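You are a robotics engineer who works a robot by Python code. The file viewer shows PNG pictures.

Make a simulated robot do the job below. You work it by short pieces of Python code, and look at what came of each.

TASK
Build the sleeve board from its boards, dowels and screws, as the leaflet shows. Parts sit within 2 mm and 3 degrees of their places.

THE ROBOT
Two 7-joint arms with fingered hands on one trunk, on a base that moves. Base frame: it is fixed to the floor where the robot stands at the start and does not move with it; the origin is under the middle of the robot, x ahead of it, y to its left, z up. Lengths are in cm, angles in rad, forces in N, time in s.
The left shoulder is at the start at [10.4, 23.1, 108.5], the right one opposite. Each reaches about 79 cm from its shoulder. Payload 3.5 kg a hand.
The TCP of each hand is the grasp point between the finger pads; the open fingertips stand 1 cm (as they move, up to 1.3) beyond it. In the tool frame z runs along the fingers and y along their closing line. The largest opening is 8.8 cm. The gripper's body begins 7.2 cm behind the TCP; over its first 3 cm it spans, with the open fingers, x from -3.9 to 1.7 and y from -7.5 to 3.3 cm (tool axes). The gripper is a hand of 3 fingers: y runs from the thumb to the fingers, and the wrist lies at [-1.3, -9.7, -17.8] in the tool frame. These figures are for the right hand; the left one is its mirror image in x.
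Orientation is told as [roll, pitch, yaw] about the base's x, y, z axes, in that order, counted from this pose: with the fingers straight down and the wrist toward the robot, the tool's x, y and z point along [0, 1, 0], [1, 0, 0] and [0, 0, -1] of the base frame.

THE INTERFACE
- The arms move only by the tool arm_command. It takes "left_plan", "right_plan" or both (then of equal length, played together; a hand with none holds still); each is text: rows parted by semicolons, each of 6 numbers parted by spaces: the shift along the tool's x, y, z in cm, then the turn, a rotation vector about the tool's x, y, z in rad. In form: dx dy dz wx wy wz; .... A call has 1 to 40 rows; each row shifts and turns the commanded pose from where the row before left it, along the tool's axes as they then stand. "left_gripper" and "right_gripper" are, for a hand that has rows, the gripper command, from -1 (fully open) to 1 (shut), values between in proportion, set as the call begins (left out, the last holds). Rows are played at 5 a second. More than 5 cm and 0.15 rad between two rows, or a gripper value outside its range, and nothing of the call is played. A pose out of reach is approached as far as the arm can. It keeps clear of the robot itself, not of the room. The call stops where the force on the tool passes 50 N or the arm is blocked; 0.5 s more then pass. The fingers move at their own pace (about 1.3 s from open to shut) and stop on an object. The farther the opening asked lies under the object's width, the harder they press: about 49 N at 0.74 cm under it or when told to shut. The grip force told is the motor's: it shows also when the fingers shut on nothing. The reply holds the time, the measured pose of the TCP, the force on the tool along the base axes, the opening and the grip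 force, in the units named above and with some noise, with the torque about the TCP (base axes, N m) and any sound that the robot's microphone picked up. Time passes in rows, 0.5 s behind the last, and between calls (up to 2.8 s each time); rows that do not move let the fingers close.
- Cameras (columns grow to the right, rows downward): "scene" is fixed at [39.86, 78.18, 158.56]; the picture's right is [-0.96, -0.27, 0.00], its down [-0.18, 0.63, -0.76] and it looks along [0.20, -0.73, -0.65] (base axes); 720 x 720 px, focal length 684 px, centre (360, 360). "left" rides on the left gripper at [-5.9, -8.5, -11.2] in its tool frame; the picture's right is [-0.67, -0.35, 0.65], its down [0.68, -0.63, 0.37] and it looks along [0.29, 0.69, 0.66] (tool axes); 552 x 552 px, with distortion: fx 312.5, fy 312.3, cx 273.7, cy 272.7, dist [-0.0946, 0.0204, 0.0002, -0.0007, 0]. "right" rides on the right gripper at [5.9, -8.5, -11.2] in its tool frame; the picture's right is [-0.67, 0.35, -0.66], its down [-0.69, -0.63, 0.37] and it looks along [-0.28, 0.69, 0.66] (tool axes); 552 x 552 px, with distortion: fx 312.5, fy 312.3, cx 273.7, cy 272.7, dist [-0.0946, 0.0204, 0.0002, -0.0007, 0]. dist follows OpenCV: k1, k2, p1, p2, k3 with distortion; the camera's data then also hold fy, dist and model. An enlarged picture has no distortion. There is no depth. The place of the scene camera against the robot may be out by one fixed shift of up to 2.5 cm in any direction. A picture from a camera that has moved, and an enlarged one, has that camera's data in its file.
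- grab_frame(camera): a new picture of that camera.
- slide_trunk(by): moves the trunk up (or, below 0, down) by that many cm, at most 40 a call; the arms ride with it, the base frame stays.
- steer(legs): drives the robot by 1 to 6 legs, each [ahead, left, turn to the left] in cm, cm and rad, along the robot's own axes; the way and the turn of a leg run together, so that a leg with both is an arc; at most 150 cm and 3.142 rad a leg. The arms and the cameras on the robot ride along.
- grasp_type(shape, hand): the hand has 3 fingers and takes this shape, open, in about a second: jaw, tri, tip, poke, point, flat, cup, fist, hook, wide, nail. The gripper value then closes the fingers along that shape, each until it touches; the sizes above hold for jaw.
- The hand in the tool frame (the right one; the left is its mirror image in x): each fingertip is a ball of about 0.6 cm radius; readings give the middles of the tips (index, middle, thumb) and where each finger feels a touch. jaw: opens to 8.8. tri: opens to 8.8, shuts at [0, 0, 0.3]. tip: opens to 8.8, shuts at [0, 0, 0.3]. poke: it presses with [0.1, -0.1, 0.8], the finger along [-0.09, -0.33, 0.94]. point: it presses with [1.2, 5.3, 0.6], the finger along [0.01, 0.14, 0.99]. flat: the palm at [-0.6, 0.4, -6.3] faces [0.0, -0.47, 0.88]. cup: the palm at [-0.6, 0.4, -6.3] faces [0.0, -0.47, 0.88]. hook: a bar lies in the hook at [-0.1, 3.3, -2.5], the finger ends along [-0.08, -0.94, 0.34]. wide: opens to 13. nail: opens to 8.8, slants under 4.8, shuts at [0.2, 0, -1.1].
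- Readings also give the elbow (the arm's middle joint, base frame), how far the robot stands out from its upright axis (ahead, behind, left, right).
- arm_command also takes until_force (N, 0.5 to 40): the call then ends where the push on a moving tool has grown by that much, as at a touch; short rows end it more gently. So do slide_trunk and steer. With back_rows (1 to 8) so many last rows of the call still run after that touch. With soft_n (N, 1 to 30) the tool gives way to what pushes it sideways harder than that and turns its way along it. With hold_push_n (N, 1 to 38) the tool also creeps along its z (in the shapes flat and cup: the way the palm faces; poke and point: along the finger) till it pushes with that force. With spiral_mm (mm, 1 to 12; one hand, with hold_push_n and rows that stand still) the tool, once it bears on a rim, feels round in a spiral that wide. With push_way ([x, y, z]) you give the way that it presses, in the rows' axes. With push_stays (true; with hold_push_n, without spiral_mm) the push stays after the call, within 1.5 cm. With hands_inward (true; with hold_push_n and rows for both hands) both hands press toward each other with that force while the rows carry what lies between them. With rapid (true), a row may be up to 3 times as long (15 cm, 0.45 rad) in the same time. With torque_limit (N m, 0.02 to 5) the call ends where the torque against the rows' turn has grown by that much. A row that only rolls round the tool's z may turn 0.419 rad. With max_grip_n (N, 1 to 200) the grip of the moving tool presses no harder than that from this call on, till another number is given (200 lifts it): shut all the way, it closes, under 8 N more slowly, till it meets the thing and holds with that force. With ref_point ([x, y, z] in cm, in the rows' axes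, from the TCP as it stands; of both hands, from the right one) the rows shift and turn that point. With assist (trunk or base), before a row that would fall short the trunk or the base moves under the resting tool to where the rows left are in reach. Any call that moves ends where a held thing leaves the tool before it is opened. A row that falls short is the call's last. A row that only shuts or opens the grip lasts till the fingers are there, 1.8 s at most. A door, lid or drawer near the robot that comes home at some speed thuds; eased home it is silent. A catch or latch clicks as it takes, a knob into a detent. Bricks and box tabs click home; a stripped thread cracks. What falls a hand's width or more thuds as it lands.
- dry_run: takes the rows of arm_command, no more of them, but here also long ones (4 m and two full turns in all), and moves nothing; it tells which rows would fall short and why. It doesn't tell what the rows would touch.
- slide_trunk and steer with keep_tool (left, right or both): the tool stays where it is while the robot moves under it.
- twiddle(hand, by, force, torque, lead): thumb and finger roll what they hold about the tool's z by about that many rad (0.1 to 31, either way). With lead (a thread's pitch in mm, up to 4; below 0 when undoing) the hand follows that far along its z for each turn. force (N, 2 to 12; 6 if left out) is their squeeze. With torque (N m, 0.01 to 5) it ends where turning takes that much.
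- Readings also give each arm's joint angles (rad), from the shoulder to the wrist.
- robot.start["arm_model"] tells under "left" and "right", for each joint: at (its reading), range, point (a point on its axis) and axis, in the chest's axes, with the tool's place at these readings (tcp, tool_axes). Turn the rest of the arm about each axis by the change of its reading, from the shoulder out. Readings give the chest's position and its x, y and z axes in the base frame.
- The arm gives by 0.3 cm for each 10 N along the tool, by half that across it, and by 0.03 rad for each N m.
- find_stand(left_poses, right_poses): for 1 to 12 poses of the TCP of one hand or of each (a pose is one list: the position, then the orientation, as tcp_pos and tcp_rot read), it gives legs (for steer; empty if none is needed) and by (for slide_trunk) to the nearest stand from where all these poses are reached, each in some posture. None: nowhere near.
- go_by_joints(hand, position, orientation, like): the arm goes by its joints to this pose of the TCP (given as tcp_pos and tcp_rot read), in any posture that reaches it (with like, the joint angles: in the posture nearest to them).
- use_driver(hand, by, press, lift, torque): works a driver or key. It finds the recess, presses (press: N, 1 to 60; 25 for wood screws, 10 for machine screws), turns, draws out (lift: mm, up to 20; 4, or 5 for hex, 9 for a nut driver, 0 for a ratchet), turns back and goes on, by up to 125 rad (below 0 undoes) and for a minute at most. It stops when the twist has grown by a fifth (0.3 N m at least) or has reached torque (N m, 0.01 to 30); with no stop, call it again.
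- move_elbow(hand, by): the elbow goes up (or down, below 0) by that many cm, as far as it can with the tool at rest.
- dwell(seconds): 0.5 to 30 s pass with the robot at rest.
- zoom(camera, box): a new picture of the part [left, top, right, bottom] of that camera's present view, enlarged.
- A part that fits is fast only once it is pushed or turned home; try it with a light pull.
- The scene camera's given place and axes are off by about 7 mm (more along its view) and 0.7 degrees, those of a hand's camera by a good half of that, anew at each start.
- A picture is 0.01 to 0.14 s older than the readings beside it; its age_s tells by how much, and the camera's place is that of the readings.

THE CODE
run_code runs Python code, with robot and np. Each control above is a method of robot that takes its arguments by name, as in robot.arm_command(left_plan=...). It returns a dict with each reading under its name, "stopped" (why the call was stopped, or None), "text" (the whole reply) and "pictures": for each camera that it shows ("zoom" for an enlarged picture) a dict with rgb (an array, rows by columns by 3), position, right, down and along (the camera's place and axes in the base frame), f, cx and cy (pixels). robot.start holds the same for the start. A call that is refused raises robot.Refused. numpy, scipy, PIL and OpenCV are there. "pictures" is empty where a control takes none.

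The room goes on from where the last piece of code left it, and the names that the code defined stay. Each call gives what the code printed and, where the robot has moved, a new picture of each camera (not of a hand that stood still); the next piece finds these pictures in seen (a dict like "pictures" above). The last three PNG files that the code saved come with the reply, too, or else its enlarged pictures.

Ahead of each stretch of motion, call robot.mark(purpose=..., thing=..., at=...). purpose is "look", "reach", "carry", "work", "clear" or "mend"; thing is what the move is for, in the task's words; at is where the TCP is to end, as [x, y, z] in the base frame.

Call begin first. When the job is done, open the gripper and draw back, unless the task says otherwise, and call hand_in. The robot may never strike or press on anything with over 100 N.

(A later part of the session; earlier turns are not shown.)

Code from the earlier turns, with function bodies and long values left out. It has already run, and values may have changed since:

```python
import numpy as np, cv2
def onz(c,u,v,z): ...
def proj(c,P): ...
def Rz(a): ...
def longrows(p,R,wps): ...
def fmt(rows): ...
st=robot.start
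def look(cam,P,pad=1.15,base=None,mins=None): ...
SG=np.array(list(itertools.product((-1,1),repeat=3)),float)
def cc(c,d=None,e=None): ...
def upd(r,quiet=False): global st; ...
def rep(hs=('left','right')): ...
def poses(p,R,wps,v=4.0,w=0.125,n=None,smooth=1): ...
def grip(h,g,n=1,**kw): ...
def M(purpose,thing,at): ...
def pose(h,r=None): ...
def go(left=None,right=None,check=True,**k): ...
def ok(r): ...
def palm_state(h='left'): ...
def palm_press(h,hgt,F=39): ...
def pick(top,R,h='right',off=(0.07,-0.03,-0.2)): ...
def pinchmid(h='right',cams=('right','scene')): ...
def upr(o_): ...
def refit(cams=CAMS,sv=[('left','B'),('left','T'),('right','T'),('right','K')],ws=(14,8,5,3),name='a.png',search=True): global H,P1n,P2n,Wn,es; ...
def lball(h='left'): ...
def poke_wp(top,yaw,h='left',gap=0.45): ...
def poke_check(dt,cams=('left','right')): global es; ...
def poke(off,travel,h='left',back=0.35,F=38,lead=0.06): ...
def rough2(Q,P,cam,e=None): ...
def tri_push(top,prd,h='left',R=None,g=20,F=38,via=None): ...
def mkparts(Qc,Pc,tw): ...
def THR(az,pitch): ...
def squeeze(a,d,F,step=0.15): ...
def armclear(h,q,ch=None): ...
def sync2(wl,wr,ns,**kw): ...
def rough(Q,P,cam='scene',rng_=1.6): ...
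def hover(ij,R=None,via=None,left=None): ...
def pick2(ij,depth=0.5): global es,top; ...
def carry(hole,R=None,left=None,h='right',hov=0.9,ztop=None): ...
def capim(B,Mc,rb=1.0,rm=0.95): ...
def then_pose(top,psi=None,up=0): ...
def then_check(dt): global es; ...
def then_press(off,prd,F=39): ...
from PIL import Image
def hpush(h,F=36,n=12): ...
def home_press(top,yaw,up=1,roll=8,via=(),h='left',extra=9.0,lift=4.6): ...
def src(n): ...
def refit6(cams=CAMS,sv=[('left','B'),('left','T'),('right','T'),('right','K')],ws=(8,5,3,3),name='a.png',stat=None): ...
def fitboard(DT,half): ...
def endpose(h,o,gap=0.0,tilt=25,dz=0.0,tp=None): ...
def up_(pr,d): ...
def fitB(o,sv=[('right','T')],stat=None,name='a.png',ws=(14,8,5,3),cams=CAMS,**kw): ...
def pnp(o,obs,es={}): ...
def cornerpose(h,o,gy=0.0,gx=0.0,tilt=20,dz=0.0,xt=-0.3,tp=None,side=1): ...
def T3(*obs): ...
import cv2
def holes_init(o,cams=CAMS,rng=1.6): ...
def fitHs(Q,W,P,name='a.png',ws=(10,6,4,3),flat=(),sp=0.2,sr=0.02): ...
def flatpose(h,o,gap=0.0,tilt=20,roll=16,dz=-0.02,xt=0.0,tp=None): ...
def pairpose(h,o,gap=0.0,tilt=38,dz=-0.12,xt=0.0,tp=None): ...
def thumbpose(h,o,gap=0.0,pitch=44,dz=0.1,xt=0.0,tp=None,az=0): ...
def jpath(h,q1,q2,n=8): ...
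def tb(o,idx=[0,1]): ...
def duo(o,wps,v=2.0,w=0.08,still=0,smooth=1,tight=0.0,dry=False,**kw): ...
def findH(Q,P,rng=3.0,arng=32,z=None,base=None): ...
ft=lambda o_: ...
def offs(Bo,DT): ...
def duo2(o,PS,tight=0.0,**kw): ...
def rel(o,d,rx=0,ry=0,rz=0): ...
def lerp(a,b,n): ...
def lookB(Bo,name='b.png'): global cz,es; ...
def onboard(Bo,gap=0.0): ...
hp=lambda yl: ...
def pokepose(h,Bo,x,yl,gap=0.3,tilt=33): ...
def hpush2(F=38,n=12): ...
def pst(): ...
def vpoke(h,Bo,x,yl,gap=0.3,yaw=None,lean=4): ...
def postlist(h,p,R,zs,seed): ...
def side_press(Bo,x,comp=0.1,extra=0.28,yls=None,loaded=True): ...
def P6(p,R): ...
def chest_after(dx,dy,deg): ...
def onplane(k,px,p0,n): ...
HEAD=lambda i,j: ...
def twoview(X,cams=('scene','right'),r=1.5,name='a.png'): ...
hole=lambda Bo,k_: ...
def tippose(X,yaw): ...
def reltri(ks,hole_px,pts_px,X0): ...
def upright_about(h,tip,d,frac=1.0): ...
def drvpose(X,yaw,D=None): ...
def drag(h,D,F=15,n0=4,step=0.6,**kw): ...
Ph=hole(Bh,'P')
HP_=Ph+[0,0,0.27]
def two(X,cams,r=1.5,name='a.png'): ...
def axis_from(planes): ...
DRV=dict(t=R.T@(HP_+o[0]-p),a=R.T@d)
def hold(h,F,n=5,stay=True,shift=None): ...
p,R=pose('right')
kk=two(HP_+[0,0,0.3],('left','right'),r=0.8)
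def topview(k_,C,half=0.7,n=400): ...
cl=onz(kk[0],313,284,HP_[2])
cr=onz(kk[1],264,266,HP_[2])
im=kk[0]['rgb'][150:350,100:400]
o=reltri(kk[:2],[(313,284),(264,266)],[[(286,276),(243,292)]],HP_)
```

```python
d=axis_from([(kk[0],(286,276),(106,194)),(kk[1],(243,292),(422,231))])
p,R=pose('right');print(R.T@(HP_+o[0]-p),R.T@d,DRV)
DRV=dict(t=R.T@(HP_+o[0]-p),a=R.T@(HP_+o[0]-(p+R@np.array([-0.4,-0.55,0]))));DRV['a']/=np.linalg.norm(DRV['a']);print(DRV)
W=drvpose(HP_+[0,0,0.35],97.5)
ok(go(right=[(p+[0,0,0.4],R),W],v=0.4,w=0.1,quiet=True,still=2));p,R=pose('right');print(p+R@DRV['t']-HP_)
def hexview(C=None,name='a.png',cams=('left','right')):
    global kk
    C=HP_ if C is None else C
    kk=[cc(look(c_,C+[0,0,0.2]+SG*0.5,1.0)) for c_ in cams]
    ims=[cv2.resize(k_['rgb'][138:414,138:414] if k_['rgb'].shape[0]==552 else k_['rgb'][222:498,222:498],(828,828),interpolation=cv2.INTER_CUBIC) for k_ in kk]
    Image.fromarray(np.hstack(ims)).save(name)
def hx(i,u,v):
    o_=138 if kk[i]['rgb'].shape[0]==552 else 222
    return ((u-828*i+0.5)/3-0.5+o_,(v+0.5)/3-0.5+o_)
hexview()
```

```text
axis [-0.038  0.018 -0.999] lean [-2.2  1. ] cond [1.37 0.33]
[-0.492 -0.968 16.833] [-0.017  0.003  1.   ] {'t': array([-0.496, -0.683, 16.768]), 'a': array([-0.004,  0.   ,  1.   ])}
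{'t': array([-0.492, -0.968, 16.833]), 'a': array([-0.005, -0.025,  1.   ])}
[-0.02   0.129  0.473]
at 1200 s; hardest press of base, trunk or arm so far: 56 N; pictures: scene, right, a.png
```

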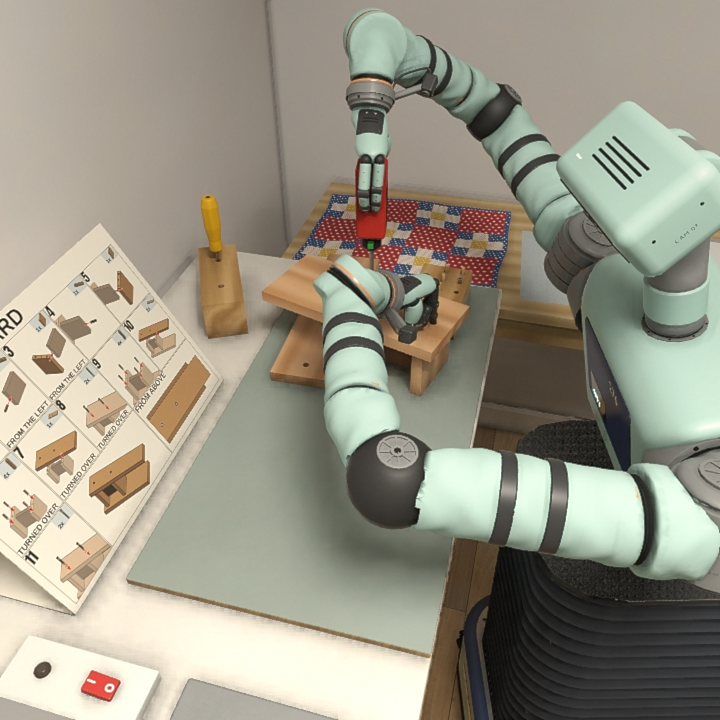

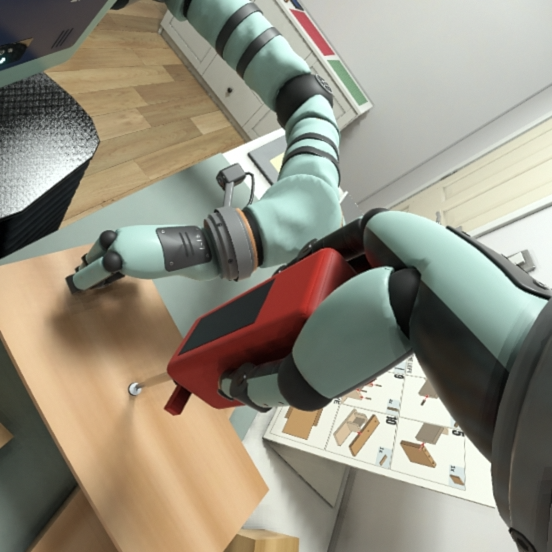

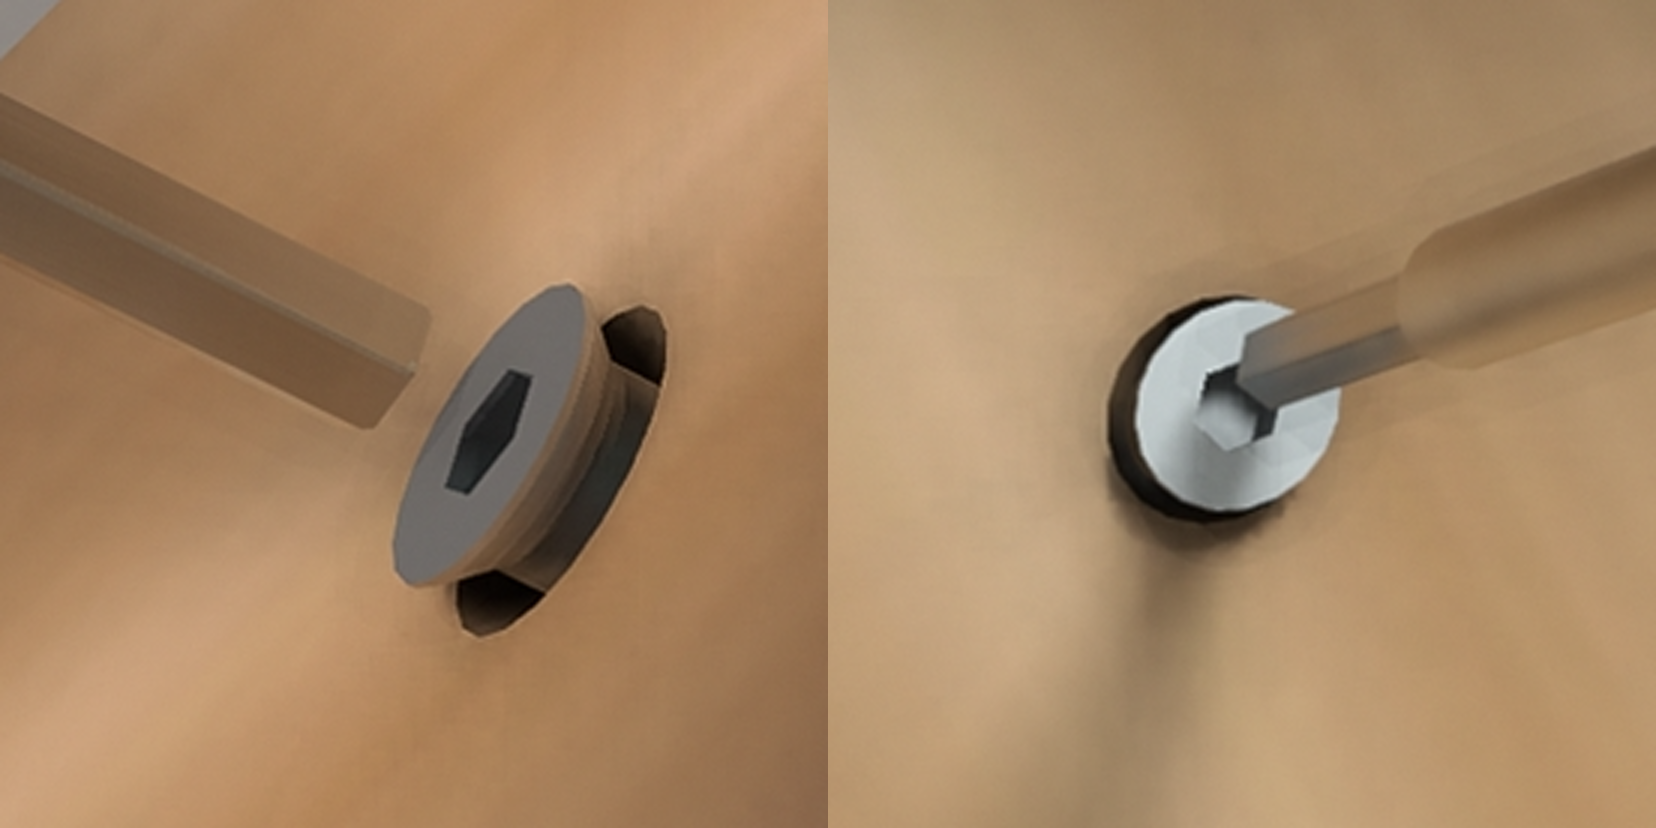

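```python
o=reltri(kk,[hx(0,489,432),hx(1,1237,405)],[[hx(0,397,370),hx(1,1282,360)]],HP_)
```

```text
[-0.095  0.128  0.478] [0.02, 0.02]
at 1200 s; hardest press of base, trunk or arm so far: 56 N; pictures: none, as the robot has not moved
```

```python
def nudge(h,D,n=2,still=1,**kw):
    R_=pose(h)[1];rows=[np.r_[R_.T@np.array(D,float)/n,0,0,0]]*n+[np.zeros(6)]*still
    return ok(upd(robot.arm_command(**{h+'_plan':fmt(rows)},**kw),True))
print(fmt([np.array([0.01234,0,0,0,0,0])]))
nudge('right',-o[0]+[0,0,0.12]);hexview()
```

```text
0.0123 0.0000 0.0000 0.0000 0.0000 0.0000
at 1200 s; hardest press of base, trunk or arm so far: 56 N; pictures: scene, right, a.png
```

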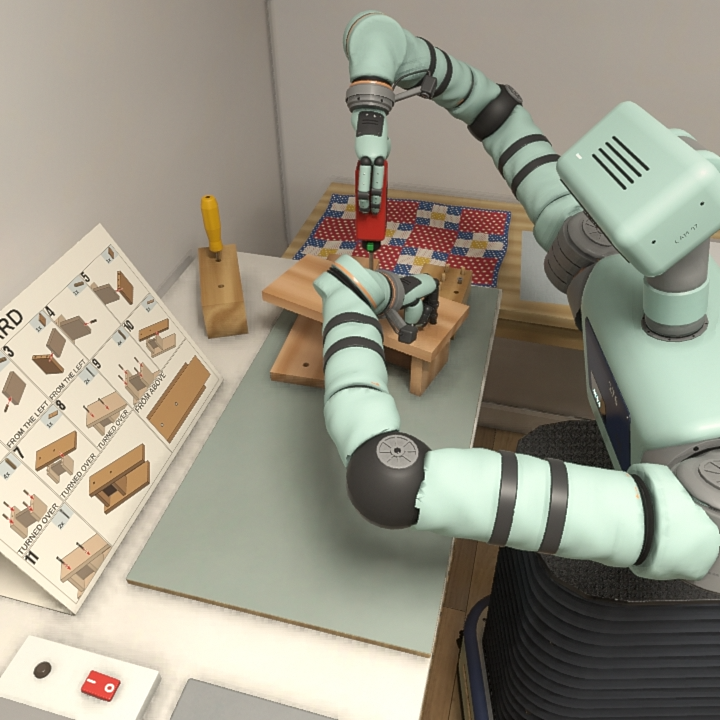

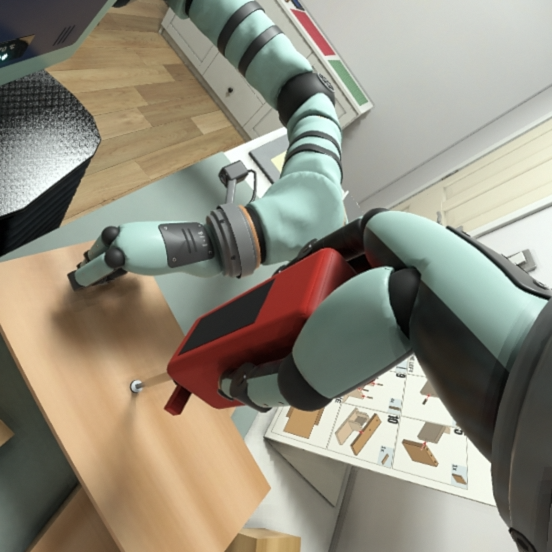

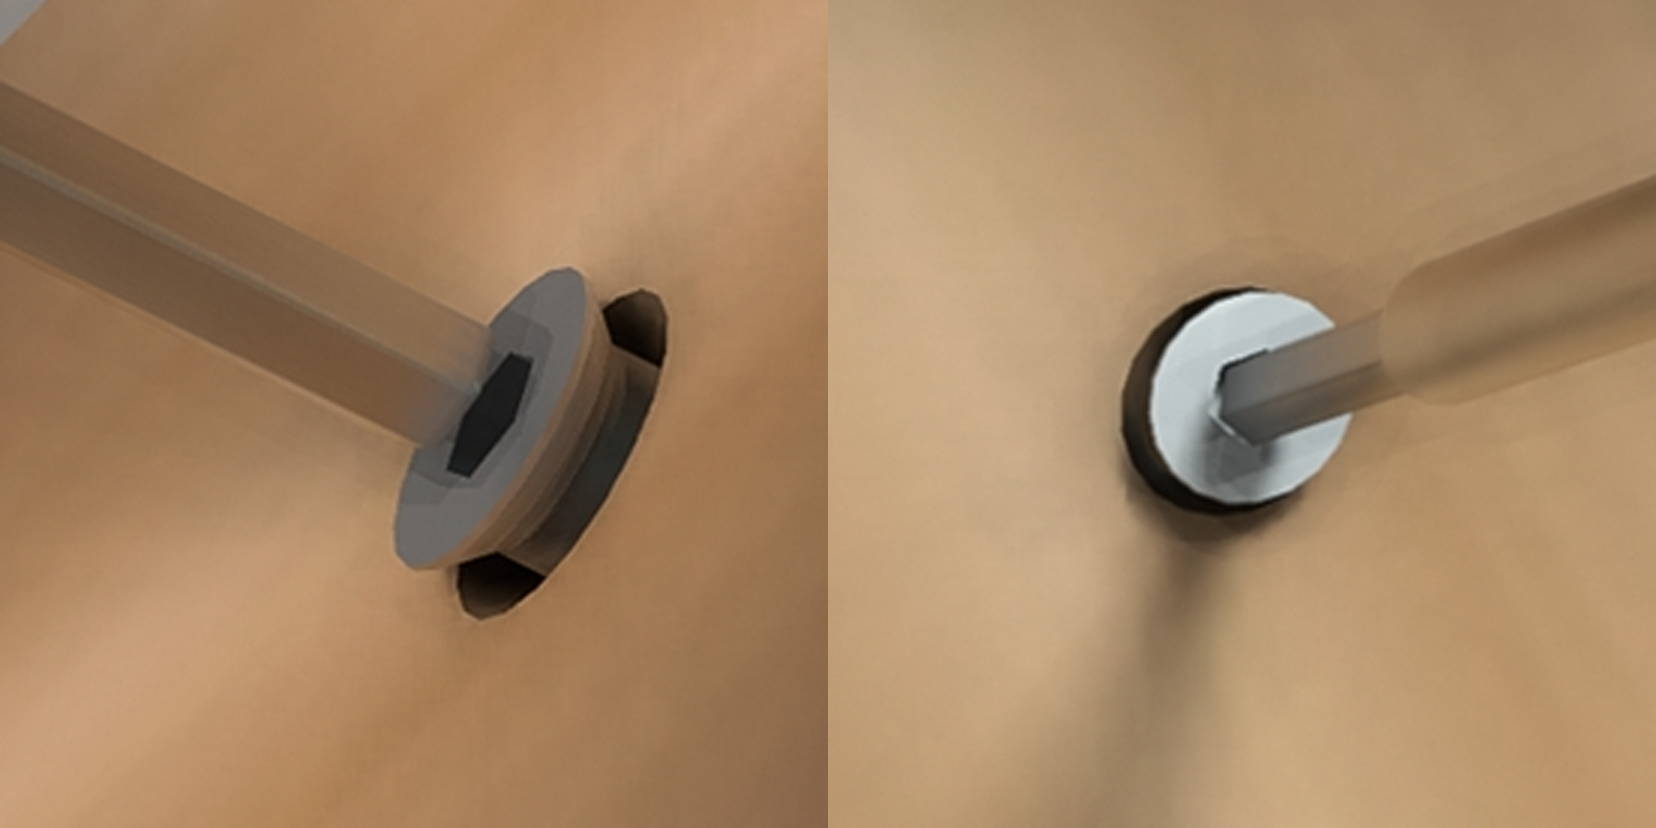

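```python
o=reltri(kk,[hx(0,490,415),hx(1,1250,396)],[[hx(0,458,388),hx(1,1263,394)]],HP_)
z0=pose('right')[0][2]
r=nudge('right',[0,0,-0.6],n=6,still=0,until_force=3.5);rep(('right',));print(pose('right')[0][2]-z0);hexview()
```

```text
[-0.006 -0.012  0.157] [0.019, 0.019]
t 1202.1 stopped: stopped in row 6 (right hand): the force on the tool changed by as much as was asked; the commanded pose now lies on the row's line, as far along as the tool got
  right [59.51, -4.75, 114.85] [ 0.1 -1.5 97.5] F [-0.8, 0.0, -2.8] M [0.04, -0.05, -0.01] w 3.13 gf 17.7 elb [46.49, -34.13, 118.22] q [ 1.94  1.66 -1.01  1.78 -1.25  1.84  1.95]
  | left_touch: [[-0.1, 0.56, 0.73], -, -]
  | right_touch: [[0.3, 1.56, 0.41], [-0.96, 1.62, 0.32], [-0.02, -2.59, 0.26]]
  | right joints allow a turn about the tool's z of: [0.873, -1.222]
  | hardest press of base, trunk or arm so far: 56 N
  | stops so far: 5, the hardest at 51 N
  | stopped in row 6 (right hand): the force on the tool changed by as much as was asked; the commanded pose now lies on the row's line, as far along as the tool got
-0.38000000000000966
at 1202 s; hardest press of base, trunk or arm so far: 56 N; pictures: scene, right, a.png
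```

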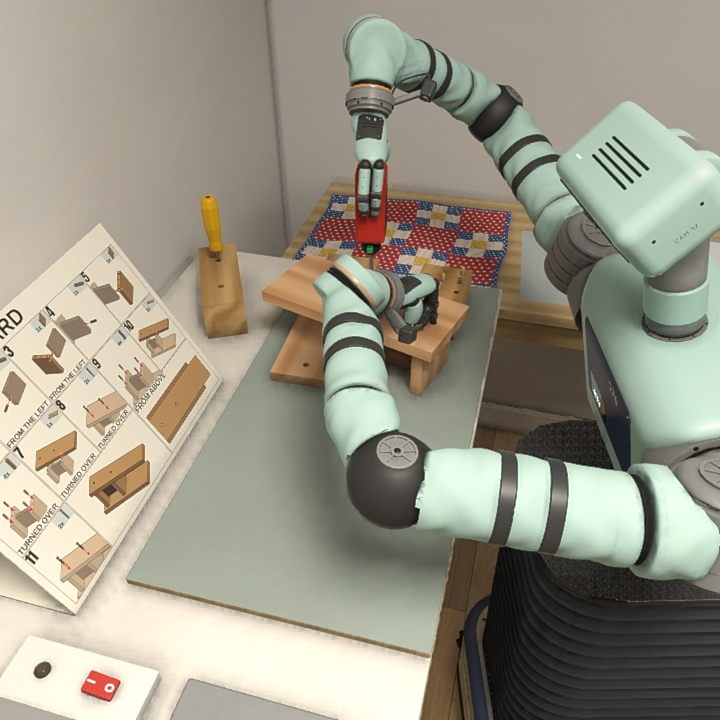

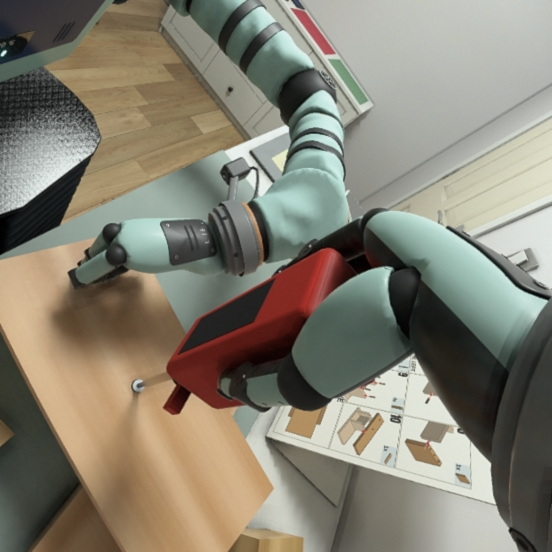

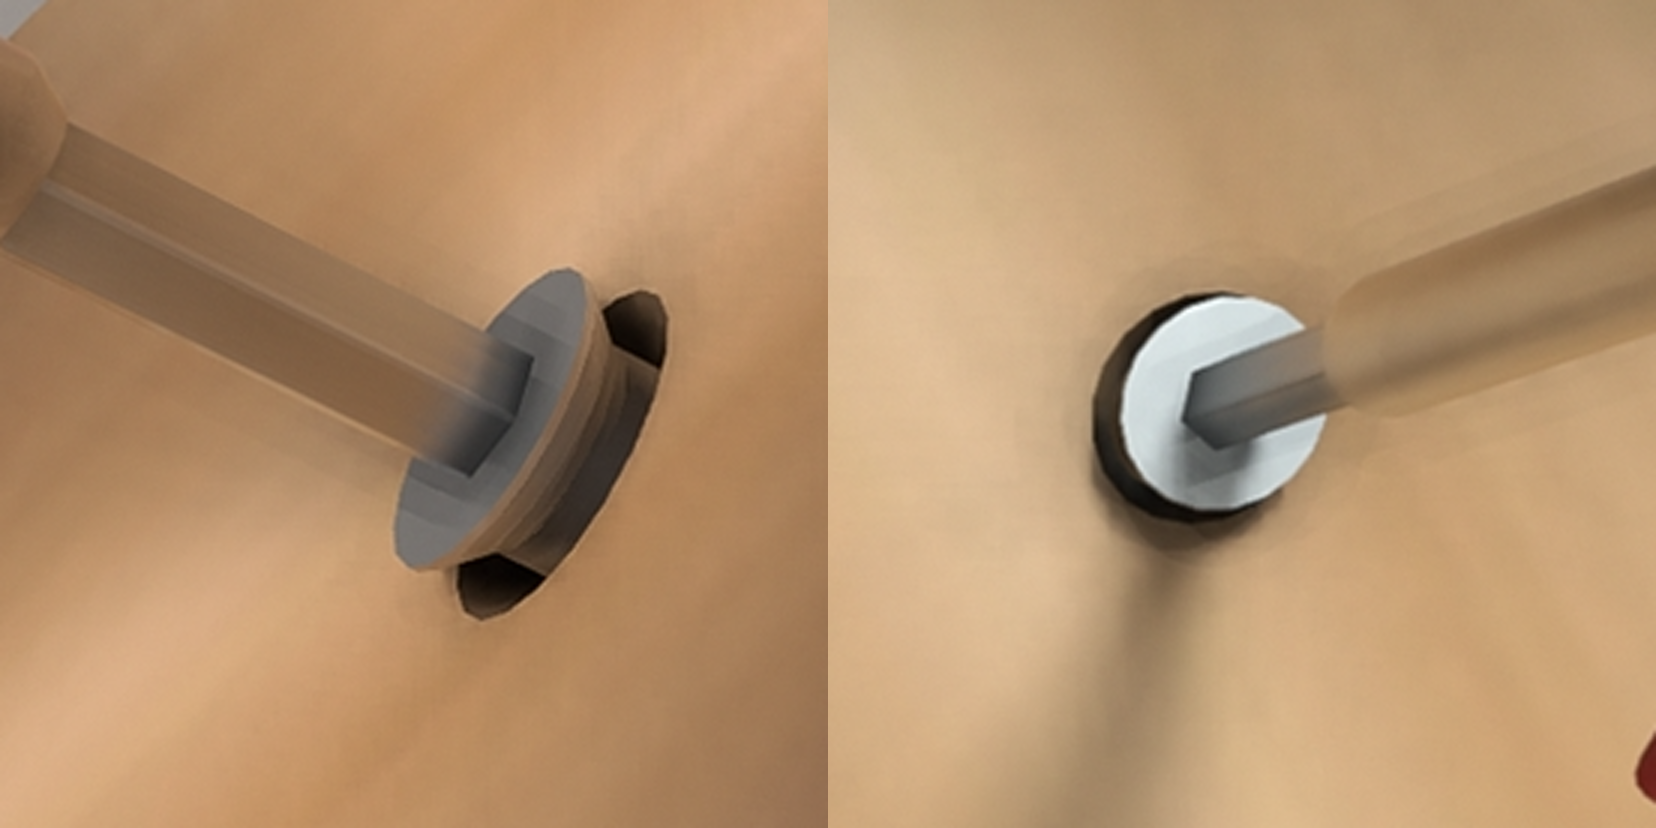

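```python
def drive(F=22,n=9,side=0.5,unload=True):
    R_=pose('right')[1];rows=[np.zeros(6)]*n
    rows=[r_+np.array([side/4 if 2<=i<6 else 0,0,0,0,0,0]) for i,r_ in enumerate(rows)]
    r=upd(robot.arm_command(right_plan=fmt(rows),hold_push_n=F,push_way=list(R_.T@np.array([0,0,-1.]))),True);a=dict(st)
    if unload:
        up=max(0,0.034*(st['right_contact_force'][2]+3.3))
        upd(robot.arm_command(right_plan=fmt([np.r_[R_.T@np.array([0,0,up]),0,0,0]])),True)
    for s_ in (a,st):
        print(s_['clock'],s_['stopped'],s_['right_tcp_pos'],np.degrees(s_['right_tcp_rot']).round(1),'F',s_['right_contact_force'],'M',s_['right_ft_torque'],s_['right_fingertips'],'| L',s_['left_tcp_pos'],s_['left_contact_force'],[l for l in s_['text'].split('\n') if 'heard' in l or 'sound' in l])
grip('right',1,2,max_grip_n=38)
hexview()
```

```text
t 1202.9 stopped: None
  right [59.5, -4.76, 114.87] [ 0.1 -1.5 97.5] F [0.0, 0.2, -2.2] M [0.02, -0.01, 0.0] w 2.23 gf 38.0 elb [46.49, -34.13, 118.22] q [ 1.94  1.66 -1.01  1.78 -1.25  1.84  1.95]
  | left_touch: [[-0.07, 0.67, 0.79], -, -]
  | right_touch: [[0.45, 1.58, 0.4], [-1.08, 1.63, 0.37], [0.04, -2.6, 0.3]]
  | right joints allow a turn about the tool's z of: [0.873, -1.222]
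  | hardest press of base, trunk or arm so far: 56 N
  | stops so far: 5, the hardest at 51 N
  tips [[0.47, 1.68, 0.43], [-1.09, 1.92, 0.24], [0.06, -2.95, 0.31]]
at 1203 s; hardest press of base, trunk or arm so far: 56 N; pictures: scene, right, a.png
```

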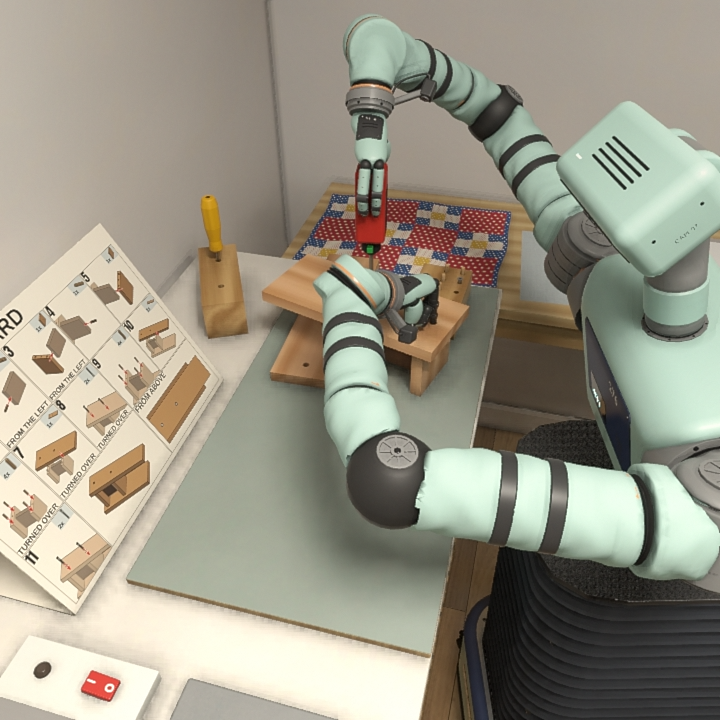

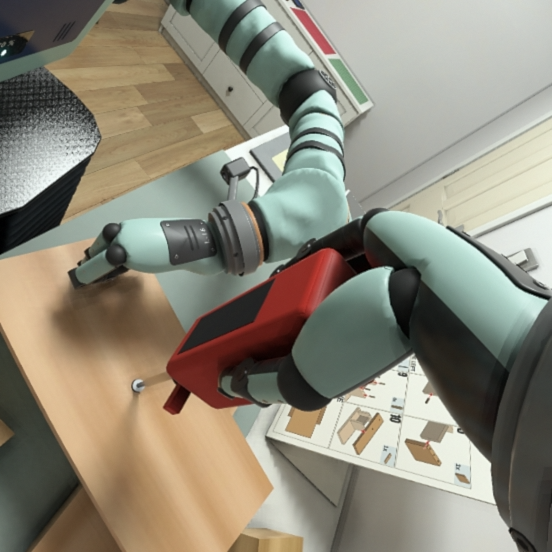

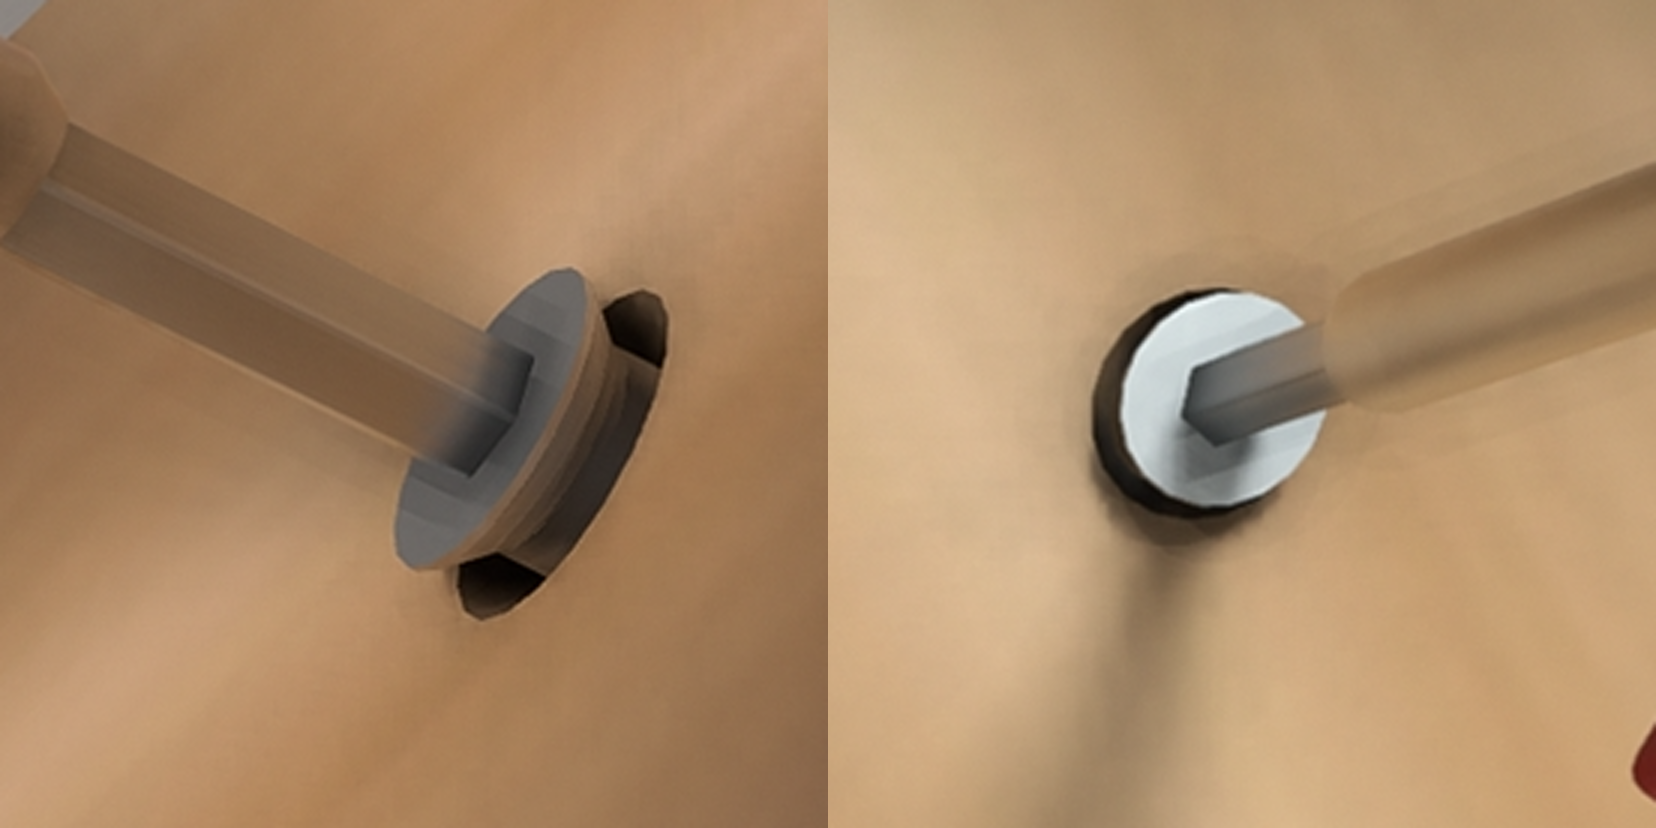

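```python
M('work','screw',pose('right')[0]-[0,0,0.3])
drive(22,9,0.5)
hexview()
```

```text
1205.2 None [58.81, -4.49, 114.14] [ 1.1 -2.5 99.4] F [-4.5, 2.2, 10.9] M [0.64, 0.71, 1.21] [[0.61, 1.13, 0.18], [-0.8, 2.4, 0.49], [-2.55, -2.39, -0.4]] | L [49.91, -1.87, 98.33] [3.2, -2.1, 30.6] []
1206.0 None [58.99, -4.69, 114.04] [ 1.  -2.3 98.5] F [-3.1, 2.1, 1.4] M [0.51, 0.28, 0.35] [[0.5, 1.16, 0.25], [-0.99, 2.37, 0.52], [-2.34, -2.53, -0.37]] | L [50.07, -1.87, 98.26] [1.1, -1.8, 30.5] []
at 1206 s; hardest press of base, trunk or arm so far: 56 N; pictures: scene, right, a.png
```

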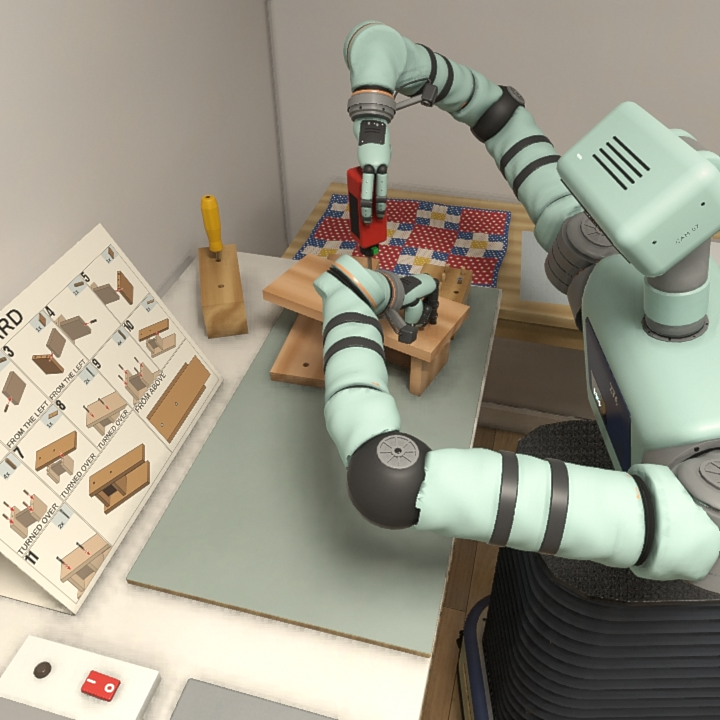

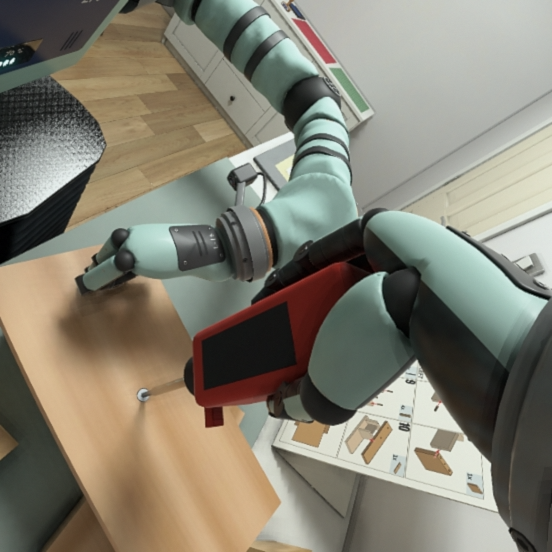

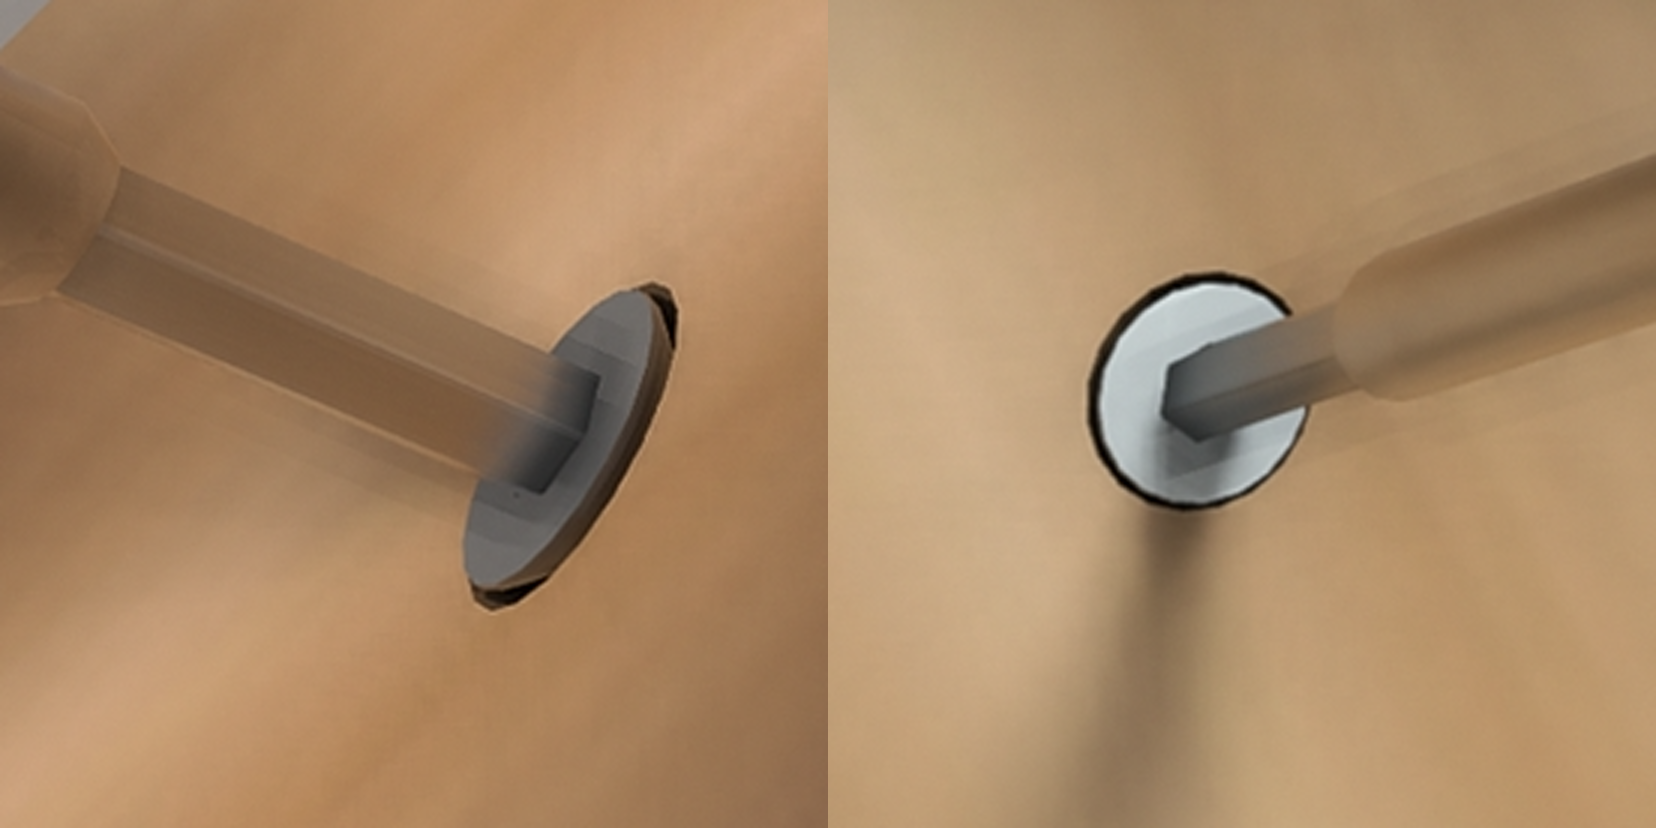

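```python
drive(24,7,0.0)
hexview()
```

```text
1207.9 None [58.78, -4.56, 113.78] [ 0.7 -2.3 99.8] F [-4.6, 2.3, 20.4] M [0.47, 0.29, 1.3] [[0.64, 1.01, 0.24], [-0.71, 2.44, 0.5], [-3.03, -2.18, -0.59]] | L [50.05, -1.82, 98.26] [4.4, -2.0, 29.7] ['heard: click']
1208.6 None [58.9, -4.65, 113.84] [ 1.1 -2.2 99.4] F [-5.1, 2.4, 0.9] M [0.49, 0.48, 0.97] [[0.64, 1.01, 0.24], [-0.71, 2.44, 0.5], [-2.91, -2.33, -0.57]] | L [50.06, -1.87, 98.27] [2.4, -1.0, 30.0] []
at 1209 s; hardest press of base, trunk or arm so far: 56 N; pictures: scene, right, a.png
```

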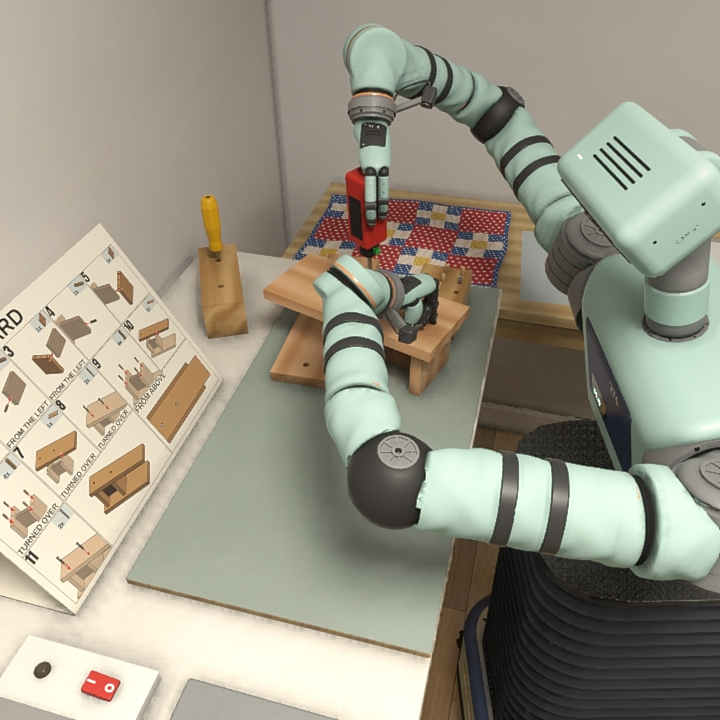

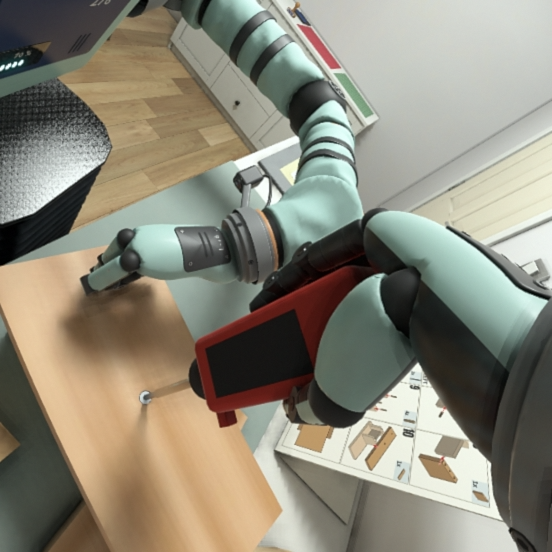

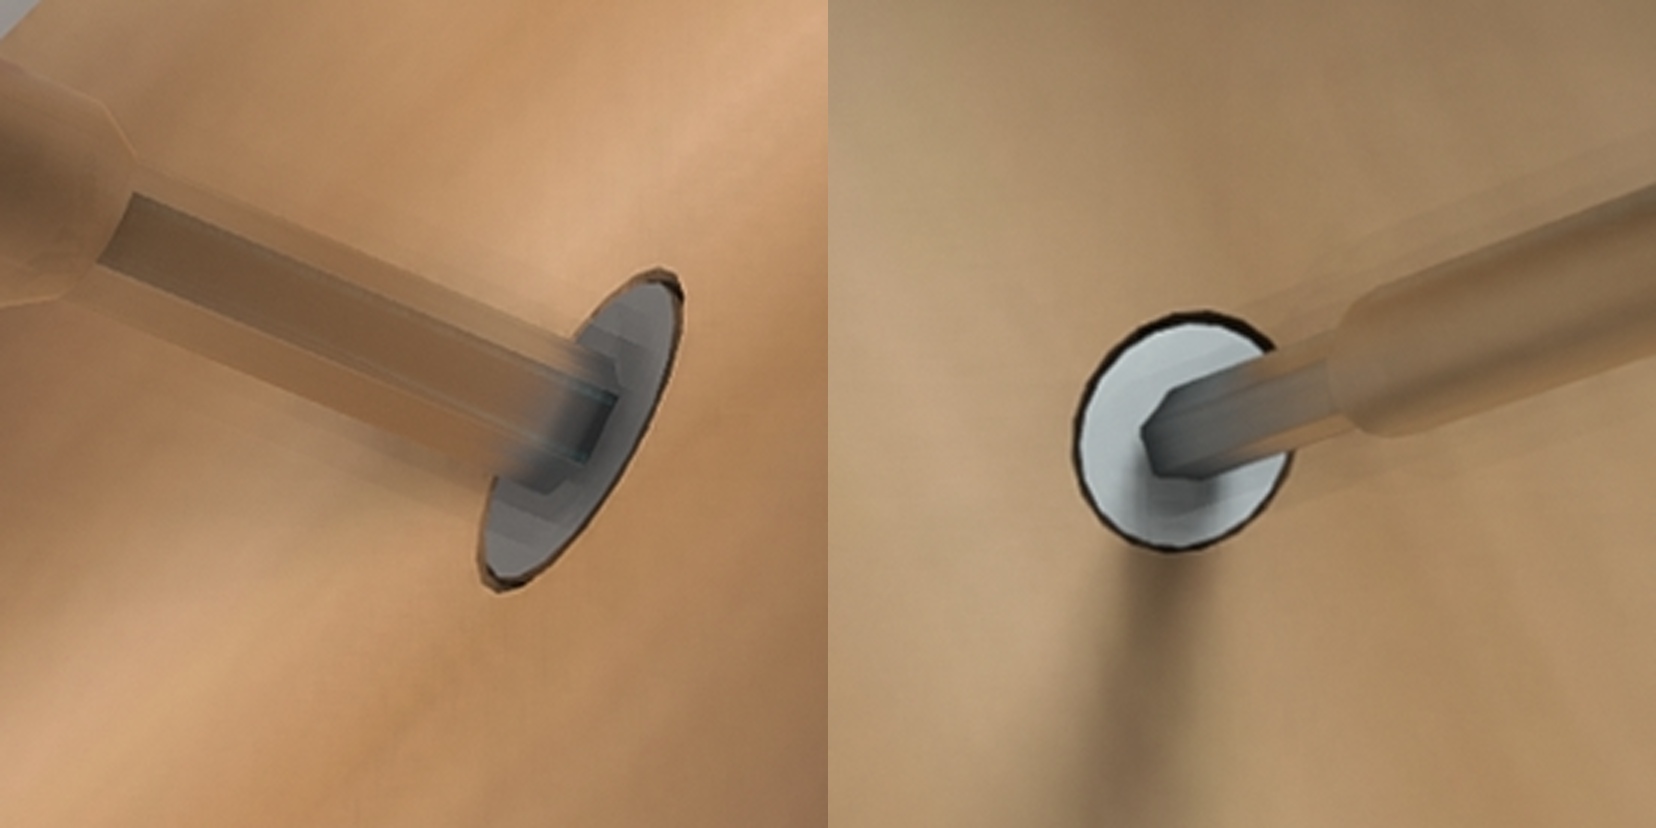

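```python
p,R=pose('right');tipw=Ph+[0,0,-0.25]
Q_=Rz(11);p1=tipw+Q_@(p-tipw)+[-0.15,0.1,0.05]
M('clear','screw',p1+[0,0,1.2])
PS=poses(p,R,[(p1,Q_@R)],v=0.3,w=0.07,smooth=0)
ok(upd(robot.arm_command(right_plan=fmt(longrows(p,R,PS)),right_gripper=1,max_grip_n=30),True));rep(('right',));print(st['right_fingertips'])
```

```text
t 1209.7 stopped: None
  right [58.85, -4.87, 113.82] [  0.7  -1.8 108.7] F [-1.3, 1.7, 1.2] M [0.21, 0.12, 0.16] w 2.52 gf 30.3 elb [46.99, -33.6, 117.81] q [ 1.91  1.63 -1.    1.76 -1.23  1.93  1.74]
  | left_touch: [[-0.1, 0.58, 0.81], -, -]
  | right_touch: [[0.38, 0.99, 0.16], [-1.0, 2.17, 0.5], [-2.3, -2.19, -0.4]]
  | right joints allow a turn about the tool's z of: [1.047, -1.047]
  | hardest press of base, trunk or arm so far: 56 N
  | stops so far: 5, the hardest at 51 N
[[0.61, 1.21, 0.26], [-0.87, 2.37, 0.5], [-2.47, -2.55, -0.4]]
at 1210 s; hardest press of base, trunk or arm so far: 56 N; pictures: scene, right
```

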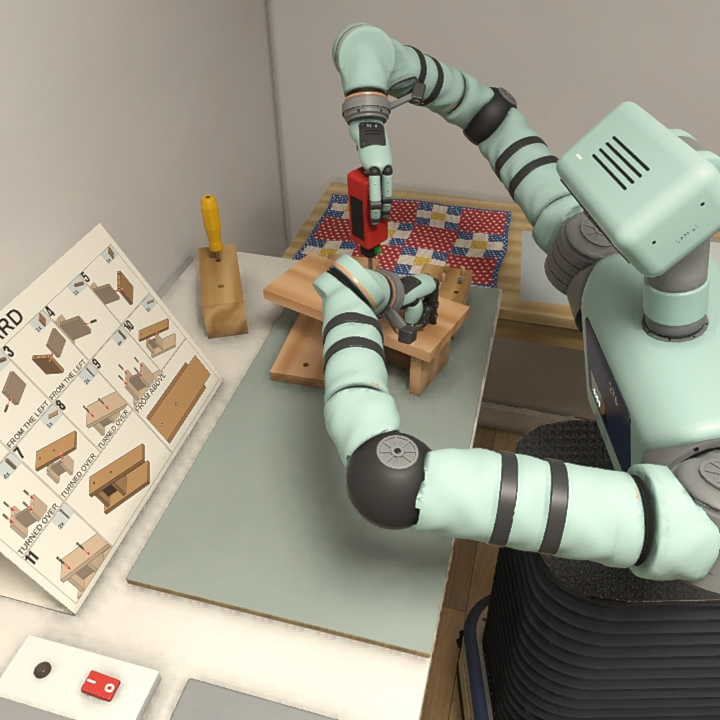

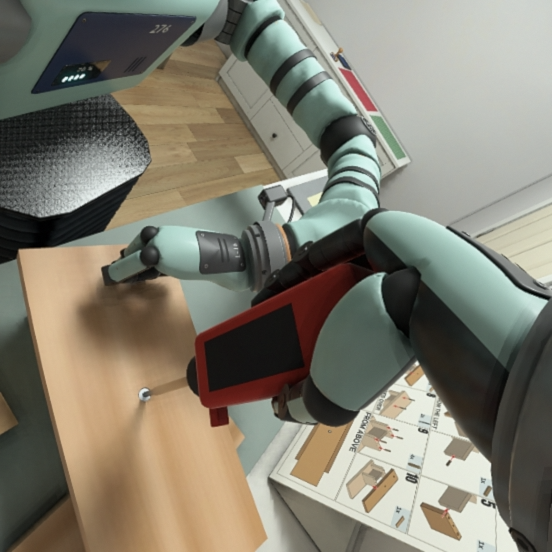

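```python
nudge('right',[0,0,1.2],n=3,still=1);rep(('right',));print(st['right_fingertips'])
kk=two(Ph+[0,0,1.2],('left','right','scene'),r=1.8)
print([HEAD(*ij) for ij in ((-1,-1),(0,1),(1,2))])
```

```text
t 1210.6 stopped: None
  right [58.91, -5.06, 115.01] [  0.6  -1.3 108.3] F [0.1, 1.3, -3.4] M [-0.03, 0.06, 0.01] w 2.4 gf 30.4 elb [47.38, -33.25, 117.69] q [ 1.94  1.62 -1.    1.73 -1.25  1.98  1.74]
  | left_touch: [[-0.05, 0.6, 0.77], -, -]
  | right_touch: [[0.46, 1.0, 0.17], [-0.97, 2.01, 0.5], [-2.39, -2.11, -0.45]]
  | right joints allow a turn about the tool's z of: [1.047, -1.047]
  | hardest press of base, trunk or arm so far: 56 N
  | stops so far: 5, the hardest at 51 N
[[0.54, 1.26, 0.28], [-0.75, 2.35, 0.63], [-2.62, -2.34, -0.32]]
[array([ 48.459, -22.811,  92.671]), array([ 51.756, -16.969,  92.671]), array([ 54.903, -14.123,  92.671])]
at 1211 s; hardest press of base, trunk or arm so far: 56 N; pictures: scene, right, a.png
```

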